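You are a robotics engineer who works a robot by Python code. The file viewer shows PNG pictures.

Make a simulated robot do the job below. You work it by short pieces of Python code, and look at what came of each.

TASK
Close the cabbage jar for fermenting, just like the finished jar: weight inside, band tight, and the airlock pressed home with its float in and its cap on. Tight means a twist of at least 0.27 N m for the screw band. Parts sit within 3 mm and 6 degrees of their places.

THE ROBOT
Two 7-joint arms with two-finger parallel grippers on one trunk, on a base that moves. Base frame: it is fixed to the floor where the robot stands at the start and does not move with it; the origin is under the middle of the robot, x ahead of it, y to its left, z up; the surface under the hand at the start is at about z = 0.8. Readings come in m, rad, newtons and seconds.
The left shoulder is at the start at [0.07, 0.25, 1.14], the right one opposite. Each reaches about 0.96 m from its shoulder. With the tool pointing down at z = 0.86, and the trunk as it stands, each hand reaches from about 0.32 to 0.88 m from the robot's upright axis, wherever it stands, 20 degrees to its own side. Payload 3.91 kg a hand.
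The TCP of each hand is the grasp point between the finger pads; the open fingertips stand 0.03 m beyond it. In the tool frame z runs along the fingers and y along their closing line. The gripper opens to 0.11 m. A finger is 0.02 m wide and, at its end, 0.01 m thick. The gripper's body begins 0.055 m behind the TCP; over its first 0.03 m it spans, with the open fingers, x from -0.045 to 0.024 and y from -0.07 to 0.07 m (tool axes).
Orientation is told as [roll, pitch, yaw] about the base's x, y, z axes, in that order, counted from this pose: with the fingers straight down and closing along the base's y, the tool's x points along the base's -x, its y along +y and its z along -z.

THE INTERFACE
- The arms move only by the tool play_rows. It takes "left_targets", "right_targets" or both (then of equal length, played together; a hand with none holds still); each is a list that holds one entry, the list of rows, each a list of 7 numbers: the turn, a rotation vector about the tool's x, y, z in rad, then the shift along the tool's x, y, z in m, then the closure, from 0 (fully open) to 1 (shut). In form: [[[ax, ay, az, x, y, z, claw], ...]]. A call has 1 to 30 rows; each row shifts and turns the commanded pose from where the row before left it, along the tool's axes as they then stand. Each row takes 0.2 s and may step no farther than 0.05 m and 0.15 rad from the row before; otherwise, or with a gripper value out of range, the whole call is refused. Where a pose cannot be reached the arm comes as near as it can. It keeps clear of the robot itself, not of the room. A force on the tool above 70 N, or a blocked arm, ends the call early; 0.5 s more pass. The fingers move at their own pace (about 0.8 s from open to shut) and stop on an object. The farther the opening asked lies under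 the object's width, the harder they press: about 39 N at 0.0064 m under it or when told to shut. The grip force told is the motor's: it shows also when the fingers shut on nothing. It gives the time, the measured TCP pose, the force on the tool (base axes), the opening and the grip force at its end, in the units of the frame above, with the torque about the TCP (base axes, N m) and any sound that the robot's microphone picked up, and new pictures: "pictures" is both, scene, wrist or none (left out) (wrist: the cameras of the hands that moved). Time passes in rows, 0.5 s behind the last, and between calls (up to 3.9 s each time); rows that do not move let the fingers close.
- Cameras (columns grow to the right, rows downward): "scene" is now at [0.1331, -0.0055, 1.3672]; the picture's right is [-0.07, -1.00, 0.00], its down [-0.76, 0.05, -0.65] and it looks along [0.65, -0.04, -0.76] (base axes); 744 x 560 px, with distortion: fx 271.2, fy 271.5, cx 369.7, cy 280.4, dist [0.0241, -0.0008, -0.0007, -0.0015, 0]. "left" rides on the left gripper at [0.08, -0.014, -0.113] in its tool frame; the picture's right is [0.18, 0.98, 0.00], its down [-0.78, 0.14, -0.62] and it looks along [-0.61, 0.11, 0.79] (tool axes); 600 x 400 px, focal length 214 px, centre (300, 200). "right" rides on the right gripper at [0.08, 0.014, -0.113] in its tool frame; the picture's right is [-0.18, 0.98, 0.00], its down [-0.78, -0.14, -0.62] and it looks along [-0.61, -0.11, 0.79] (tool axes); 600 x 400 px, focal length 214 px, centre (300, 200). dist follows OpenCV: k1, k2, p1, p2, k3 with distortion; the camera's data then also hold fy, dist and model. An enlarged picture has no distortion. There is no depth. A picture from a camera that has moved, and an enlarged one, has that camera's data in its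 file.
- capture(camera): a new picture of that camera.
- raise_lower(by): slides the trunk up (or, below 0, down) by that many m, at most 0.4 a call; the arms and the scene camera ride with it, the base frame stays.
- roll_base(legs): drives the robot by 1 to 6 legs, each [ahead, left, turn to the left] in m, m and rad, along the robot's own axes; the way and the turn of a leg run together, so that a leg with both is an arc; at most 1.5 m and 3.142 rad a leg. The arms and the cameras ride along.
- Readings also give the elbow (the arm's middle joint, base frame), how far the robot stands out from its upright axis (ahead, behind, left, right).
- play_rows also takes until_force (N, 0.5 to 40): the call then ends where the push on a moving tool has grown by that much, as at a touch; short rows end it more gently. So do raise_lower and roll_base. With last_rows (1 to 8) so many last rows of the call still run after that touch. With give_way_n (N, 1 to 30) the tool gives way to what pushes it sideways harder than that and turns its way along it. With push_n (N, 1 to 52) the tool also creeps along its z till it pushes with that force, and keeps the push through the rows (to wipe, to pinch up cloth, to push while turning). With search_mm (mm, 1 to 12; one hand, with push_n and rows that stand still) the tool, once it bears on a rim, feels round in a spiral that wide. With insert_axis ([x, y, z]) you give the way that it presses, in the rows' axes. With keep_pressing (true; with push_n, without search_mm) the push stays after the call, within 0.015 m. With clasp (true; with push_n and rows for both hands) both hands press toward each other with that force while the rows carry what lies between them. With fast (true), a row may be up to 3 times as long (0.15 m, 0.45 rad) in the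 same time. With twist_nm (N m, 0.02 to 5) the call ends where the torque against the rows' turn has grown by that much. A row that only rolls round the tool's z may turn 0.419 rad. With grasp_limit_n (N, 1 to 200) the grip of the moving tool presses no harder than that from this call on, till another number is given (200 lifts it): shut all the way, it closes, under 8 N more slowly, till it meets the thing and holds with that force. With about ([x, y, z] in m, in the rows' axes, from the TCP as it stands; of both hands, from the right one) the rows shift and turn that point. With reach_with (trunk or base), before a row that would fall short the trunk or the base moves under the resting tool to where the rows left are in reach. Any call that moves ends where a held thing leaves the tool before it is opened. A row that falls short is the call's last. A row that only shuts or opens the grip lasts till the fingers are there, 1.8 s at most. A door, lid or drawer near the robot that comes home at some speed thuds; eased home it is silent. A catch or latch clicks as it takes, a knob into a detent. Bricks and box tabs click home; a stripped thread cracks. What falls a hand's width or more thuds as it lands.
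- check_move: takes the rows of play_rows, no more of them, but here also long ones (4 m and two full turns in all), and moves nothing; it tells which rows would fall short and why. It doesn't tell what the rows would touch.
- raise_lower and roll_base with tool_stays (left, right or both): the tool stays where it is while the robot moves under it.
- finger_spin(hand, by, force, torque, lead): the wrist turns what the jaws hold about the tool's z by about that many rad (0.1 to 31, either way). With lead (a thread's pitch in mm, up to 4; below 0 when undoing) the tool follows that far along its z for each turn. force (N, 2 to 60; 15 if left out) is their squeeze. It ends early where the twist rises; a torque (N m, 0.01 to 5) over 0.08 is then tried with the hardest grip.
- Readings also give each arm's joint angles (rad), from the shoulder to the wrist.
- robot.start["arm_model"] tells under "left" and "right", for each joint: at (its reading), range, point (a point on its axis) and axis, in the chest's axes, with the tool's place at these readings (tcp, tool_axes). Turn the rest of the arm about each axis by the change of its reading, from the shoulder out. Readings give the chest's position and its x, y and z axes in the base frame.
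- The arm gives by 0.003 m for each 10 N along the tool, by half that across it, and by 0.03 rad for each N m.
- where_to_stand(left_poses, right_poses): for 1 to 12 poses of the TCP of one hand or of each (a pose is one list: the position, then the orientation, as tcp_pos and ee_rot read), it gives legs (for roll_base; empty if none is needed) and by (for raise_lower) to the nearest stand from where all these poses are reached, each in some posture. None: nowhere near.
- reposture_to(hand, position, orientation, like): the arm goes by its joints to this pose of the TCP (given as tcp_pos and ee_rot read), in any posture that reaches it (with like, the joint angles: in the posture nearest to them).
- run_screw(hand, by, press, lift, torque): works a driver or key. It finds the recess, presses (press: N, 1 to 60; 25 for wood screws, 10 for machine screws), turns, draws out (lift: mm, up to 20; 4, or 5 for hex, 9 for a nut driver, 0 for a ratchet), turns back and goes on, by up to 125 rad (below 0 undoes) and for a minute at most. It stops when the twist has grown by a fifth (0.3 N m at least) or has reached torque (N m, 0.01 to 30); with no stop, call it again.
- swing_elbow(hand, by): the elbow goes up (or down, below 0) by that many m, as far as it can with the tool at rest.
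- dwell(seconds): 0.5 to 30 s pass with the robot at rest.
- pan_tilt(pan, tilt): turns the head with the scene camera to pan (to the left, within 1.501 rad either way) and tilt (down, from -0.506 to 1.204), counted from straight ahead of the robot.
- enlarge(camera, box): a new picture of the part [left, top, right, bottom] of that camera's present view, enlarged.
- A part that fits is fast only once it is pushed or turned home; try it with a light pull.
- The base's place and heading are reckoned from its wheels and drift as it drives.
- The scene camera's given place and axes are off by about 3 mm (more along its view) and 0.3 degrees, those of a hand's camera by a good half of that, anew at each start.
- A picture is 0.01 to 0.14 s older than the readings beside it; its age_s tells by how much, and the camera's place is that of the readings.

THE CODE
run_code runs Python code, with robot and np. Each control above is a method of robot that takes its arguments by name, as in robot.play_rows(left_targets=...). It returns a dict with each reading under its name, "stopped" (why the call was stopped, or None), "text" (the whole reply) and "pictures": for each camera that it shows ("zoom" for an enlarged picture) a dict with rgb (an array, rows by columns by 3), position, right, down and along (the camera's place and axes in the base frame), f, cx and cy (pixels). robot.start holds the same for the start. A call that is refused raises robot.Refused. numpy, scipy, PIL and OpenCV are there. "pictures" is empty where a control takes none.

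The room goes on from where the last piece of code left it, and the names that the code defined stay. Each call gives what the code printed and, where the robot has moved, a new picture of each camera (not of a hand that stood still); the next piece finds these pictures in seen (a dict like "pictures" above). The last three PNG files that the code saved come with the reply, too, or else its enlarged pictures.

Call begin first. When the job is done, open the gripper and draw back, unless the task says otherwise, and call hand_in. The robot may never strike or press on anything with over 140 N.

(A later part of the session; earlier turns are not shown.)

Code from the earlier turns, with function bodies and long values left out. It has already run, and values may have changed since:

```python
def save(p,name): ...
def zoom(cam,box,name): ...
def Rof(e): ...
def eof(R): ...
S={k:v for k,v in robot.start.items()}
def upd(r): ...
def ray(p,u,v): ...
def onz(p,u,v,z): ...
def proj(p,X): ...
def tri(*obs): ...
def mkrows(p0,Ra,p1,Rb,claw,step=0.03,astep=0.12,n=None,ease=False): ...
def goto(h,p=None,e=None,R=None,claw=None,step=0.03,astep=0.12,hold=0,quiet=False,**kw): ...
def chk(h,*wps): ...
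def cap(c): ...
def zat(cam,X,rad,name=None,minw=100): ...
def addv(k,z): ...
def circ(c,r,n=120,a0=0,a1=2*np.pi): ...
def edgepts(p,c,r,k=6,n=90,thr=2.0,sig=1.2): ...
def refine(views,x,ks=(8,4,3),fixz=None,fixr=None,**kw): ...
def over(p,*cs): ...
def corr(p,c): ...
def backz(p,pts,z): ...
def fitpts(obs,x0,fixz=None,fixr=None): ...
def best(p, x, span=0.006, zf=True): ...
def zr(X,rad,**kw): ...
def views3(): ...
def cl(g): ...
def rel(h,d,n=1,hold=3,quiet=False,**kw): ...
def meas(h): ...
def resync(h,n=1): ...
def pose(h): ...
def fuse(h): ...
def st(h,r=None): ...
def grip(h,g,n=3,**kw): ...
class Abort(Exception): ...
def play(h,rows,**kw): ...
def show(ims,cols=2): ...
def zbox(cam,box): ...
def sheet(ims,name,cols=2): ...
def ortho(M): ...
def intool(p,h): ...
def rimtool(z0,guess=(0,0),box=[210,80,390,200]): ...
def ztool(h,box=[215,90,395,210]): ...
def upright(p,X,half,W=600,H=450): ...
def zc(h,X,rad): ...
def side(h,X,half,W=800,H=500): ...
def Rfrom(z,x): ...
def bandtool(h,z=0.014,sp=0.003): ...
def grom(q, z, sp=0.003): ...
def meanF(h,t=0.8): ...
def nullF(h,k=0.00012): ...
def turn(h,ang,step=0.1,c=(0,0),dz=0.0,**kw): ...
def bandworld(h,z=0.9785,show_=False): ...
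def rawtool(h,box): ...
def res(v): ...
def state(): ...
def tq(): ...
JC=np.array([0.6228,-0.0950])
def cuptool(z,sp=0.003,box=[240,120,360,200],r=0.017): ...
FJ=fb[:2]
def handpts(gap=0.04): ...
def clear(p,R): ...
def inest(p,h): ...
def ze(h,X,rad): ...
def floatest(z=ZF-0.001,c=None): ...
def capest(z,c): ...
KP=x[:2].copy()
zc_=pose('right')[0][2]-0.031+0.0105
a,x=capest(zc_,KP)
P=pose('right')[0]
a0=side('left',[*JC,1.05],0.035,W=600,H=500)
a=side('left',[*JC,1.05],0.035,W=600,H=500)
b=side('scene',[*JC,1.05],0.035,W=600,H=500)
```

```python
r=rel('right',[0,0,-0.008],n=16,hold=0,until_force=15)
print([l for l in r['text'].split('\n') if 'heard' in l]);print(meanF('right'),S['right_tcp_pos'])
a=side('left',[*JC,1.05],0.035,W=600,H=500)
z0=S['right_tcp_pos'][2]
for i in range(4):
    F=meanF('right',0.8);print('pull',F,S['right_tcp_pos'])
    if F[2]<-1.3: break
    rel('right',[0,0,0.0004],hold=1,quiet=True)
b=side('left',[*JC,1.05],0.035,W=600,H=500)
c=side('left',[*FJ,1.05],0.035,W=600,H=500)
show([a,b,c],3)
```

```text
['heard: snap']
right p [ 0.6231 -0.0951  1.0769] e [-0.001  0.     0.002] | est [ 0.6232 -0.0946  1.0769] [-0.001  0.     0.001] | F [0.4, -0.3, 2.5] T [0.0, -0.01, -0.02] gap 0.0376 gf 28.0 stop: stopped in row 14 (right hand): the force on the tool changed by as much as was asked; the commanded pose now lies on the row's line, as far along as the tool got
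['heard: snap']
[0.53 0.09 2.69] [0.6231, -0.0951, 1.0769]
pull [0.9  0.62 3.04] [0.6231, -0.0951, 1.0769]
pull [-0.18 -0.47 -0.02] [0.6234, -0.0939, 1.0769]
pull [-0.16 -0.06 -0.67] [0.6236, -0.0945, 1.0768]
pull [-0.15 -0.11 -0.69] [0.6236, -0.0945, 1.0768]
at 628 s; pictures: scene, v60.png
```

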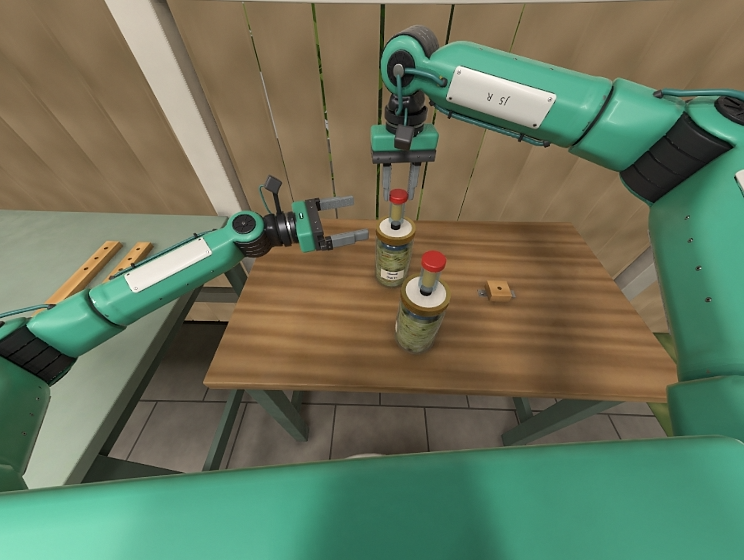

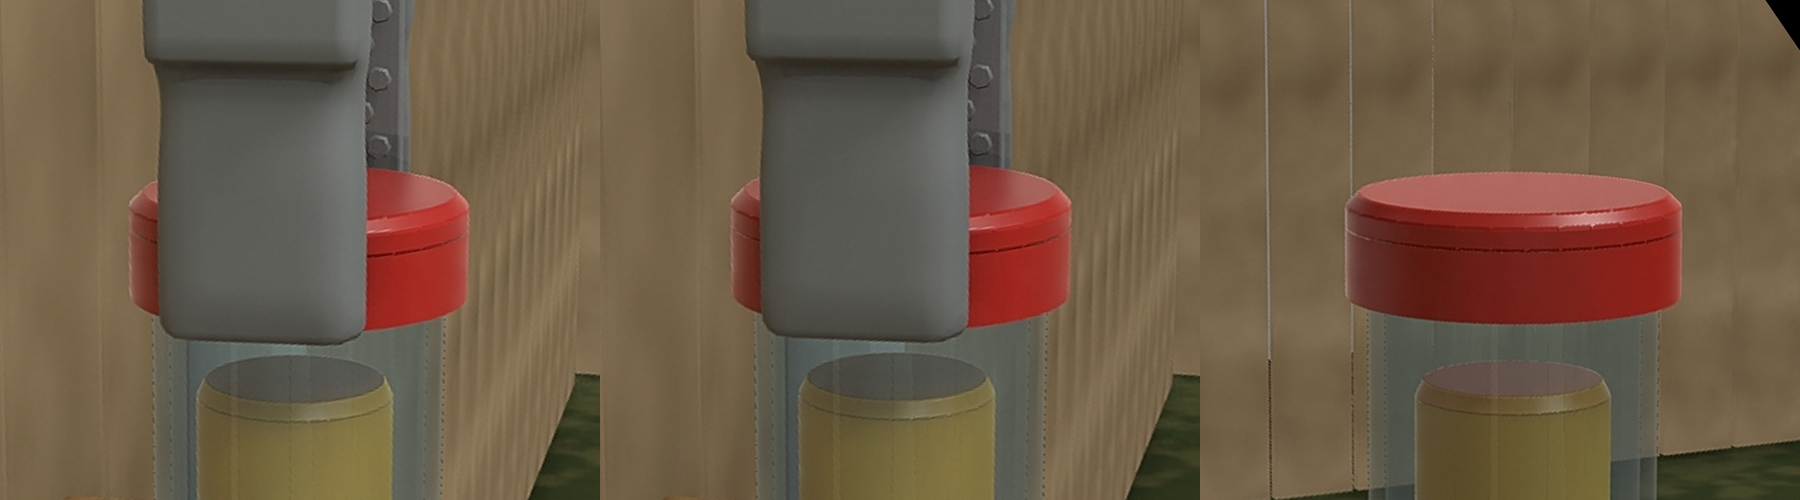

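```python
F=meanF('right',1.0);print('pull',F,S['right_tcp_pos'])
if F[2]>-1.3:
    rel('right',[0,0,0.0004],hold=1,quiet=True);F=meanF('right',1.0);print('pull',F,S['right_tcp_pos'])
b=side('left',[*JC,1.05],0.035,W=600,H=500)
for i in range(6):
    rel('right',[0,0,-0.0005],hold=1,quiet=True);F=meanF('right',0.7);print(F)
    if F[2]>0.8: break
grip('right',0.0,n=2,grasp_limit_n=6)
grip('right',0.044,n=3);grip('right',0.11,n=3,grasp_limit_n=200)
P=pose('right')[0]
goto('right',[P[0],P[1],1.15],step=0.01,hold=2)
a=side('left',[*JC,1.0],0.07,W=600,H=800);c=side('left',[*FJ,1.0],0.07,W=600,H=800);d=side('scene',[*JC,1.0],0.07,W=600,H=800)
show([a,c,d],3)
```

```text
pull [ 0.47 -0.38 -2.54] [0.623, -0.0941, 1.0771]
[ 0.69 -0.64 -2.61]
[-0.04 -0.12 -0.47]
[ 0.02 -0.25 -0.71]
[0.01 0.7  1.8 ]
right p [ 0.6232 -0.0942  1.0768] e [-0.004 -0.002  0.005] | est [ 0.6233 -0.0943  1.0759] [-0.002  0.001  0.002] | F [0.3, 0.1, 2.3] T [-0.07, 0.03, 0.02] gap 0.0386 gf 8.1 stop: None
right p [ 0.6242 -0.0934  1.0761] e [0.002 0.001 0.004] | est [ 0.6235 -0.0942  1.076 ] [-0.001  0.001  0.002] | F [-0.2, -0.5, 0.2] T [0.02, -0.01, -0.02] gap 0.0446 gf 0.1 stop: None
right p [ 0.6239 -0.0936  1.0764] e [ 0.002 -0.006  0.003] | est [ 0.6235 -0.094   1.076 ] [-0.001 -0.     0.002] | F [-0.5, 0.0, -0.2] T [0.01, 0.03, -0.04] gap 0.1099 gf 0.1 stop: None
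right p [ 0.6222 -0.093   1.1491] e [ 0.    -0.004  0.005] | est [ 0.6233 -0.0938  1.1498] [-0.001 -0.001  0.002] | F [0.8, -0.3, -0.3] T [0.01, 0.04, -0.02] gap 0.1099 gf 0.1 stop: None
at 640 s; pictures: scene, right, v61.png
```

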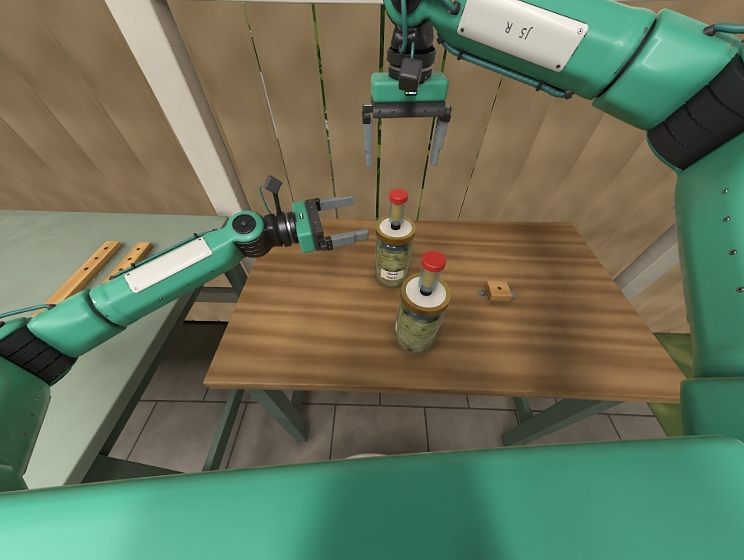

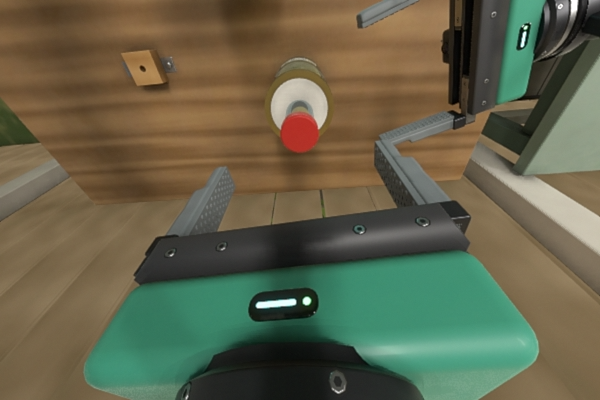

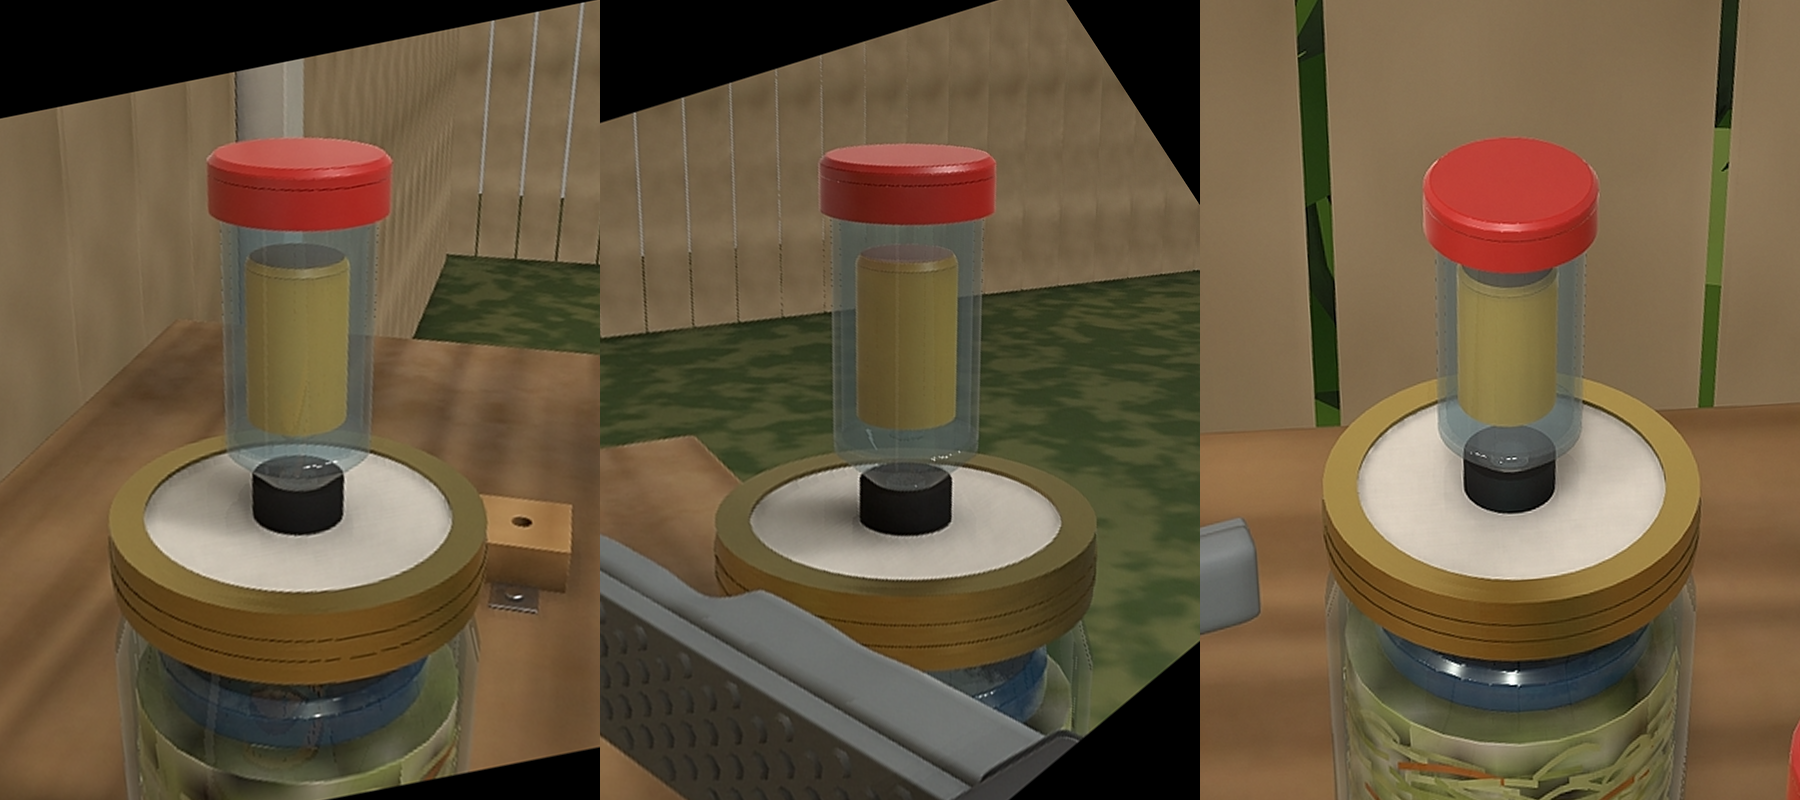

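```python
goto('right',[0.52,-0.36,1.17],[0,0,0],hold=2)
P,Rl=pose('left')
goto('left',[0.592,0.04,0.935],step=0.012,hold=3);print(S['left_elbow'])
a=side('left',[*JC,0.94],0.055,W=800,H=500);d=side('scene',[*JC,0.935],0.055,W=800,H=500)
c=side('left',[*FJ,0.94],0.055,W=800,H=500)
goto('left',[0.56,0.12,1.06],step=0.02,quiet=True)
goto('left',[0.52,0.25,1.13],[0,0,0],hold=3)
e=zat('scene',[0.53,-0.13,0.92],0.16)
show([a,d,c,e])
```

```text
right p [ 0.5186 -0.3588  1.1697] e [ 0.002 -0.001  0.001] | est [ 0.5197 -0.3598  1.1699] [ 0. -0.  0.] | F [0.1, 1.0, -0.7] T [0.01, 0.02, -0.01] gap 0.1099 gf 0.1 stop: None
left p [0.5929 0.0402 0.935 ] e [ 2.266  1.565 -2.226] | est [0.5922 0.04   0.935 ] [ 2.251  1.568 -2.242] | F [0.6, -0.3, -0.7] T [0.03, -0.02, 0.02] gap 0.1094 gf 0.0 stop: None
[0.2932, 0.4968, 0.9208]
left p [0.5205 0.2508 1.1298] e [ 0.     0.003 -0.004] | est [0.5201 0.2502 1.13  ] [ 0.     0.    -0.001] | F [0.0, -0.8, -0.5] T [-0.01, 0.01, 0.0] gap 0.1094 gf 0.0 stop: None
at 652 s; pictures: scene, right, left, v62.png
```

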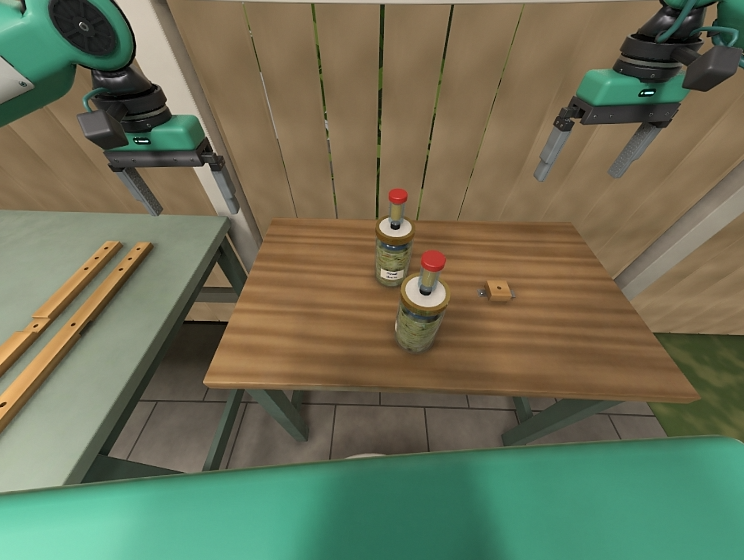

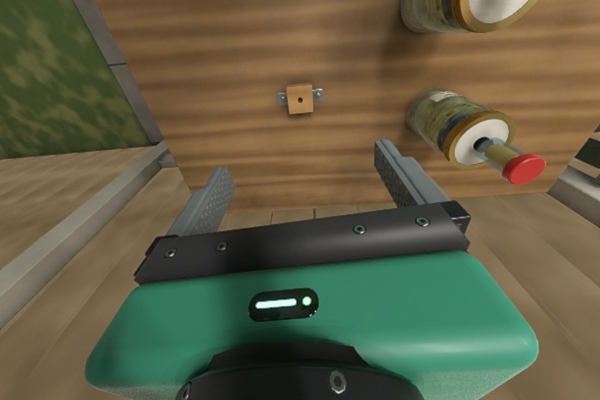

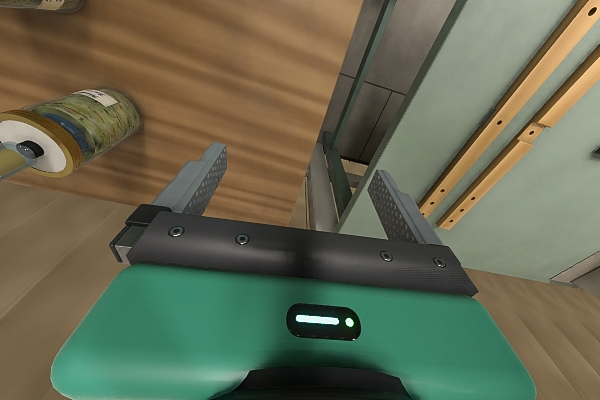

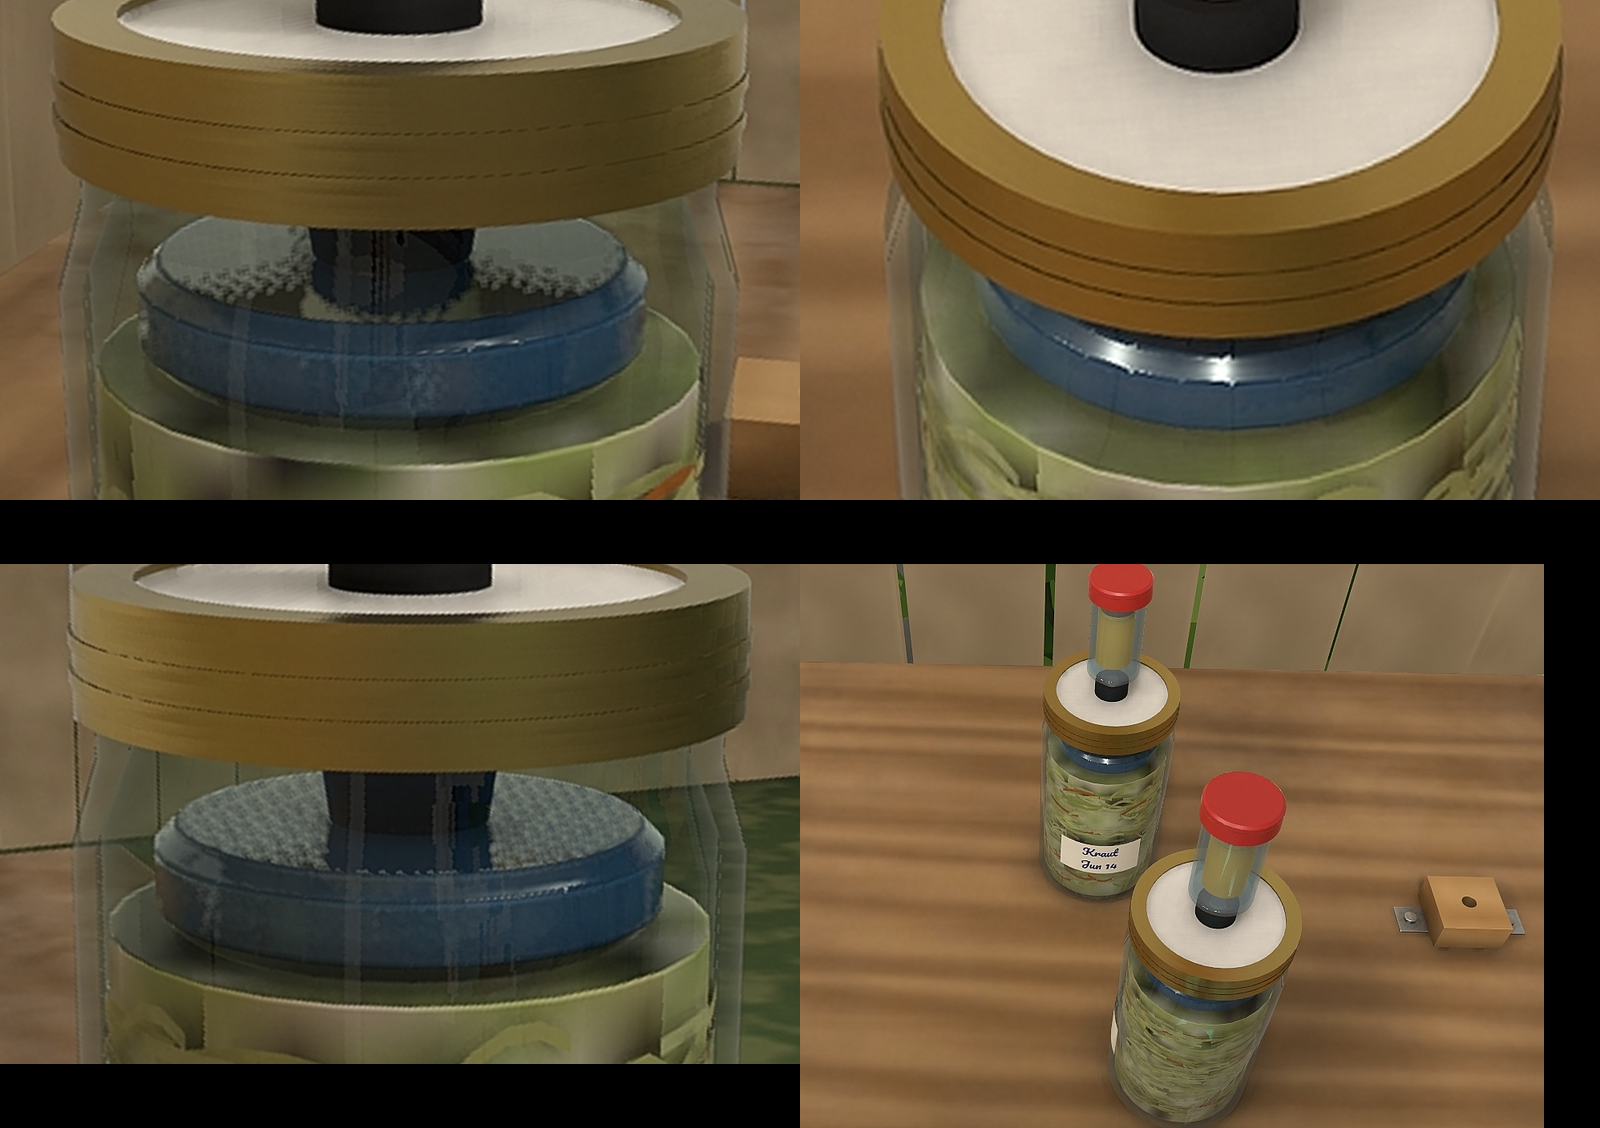

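Request:
hand_in()

```text
Handed in.
```

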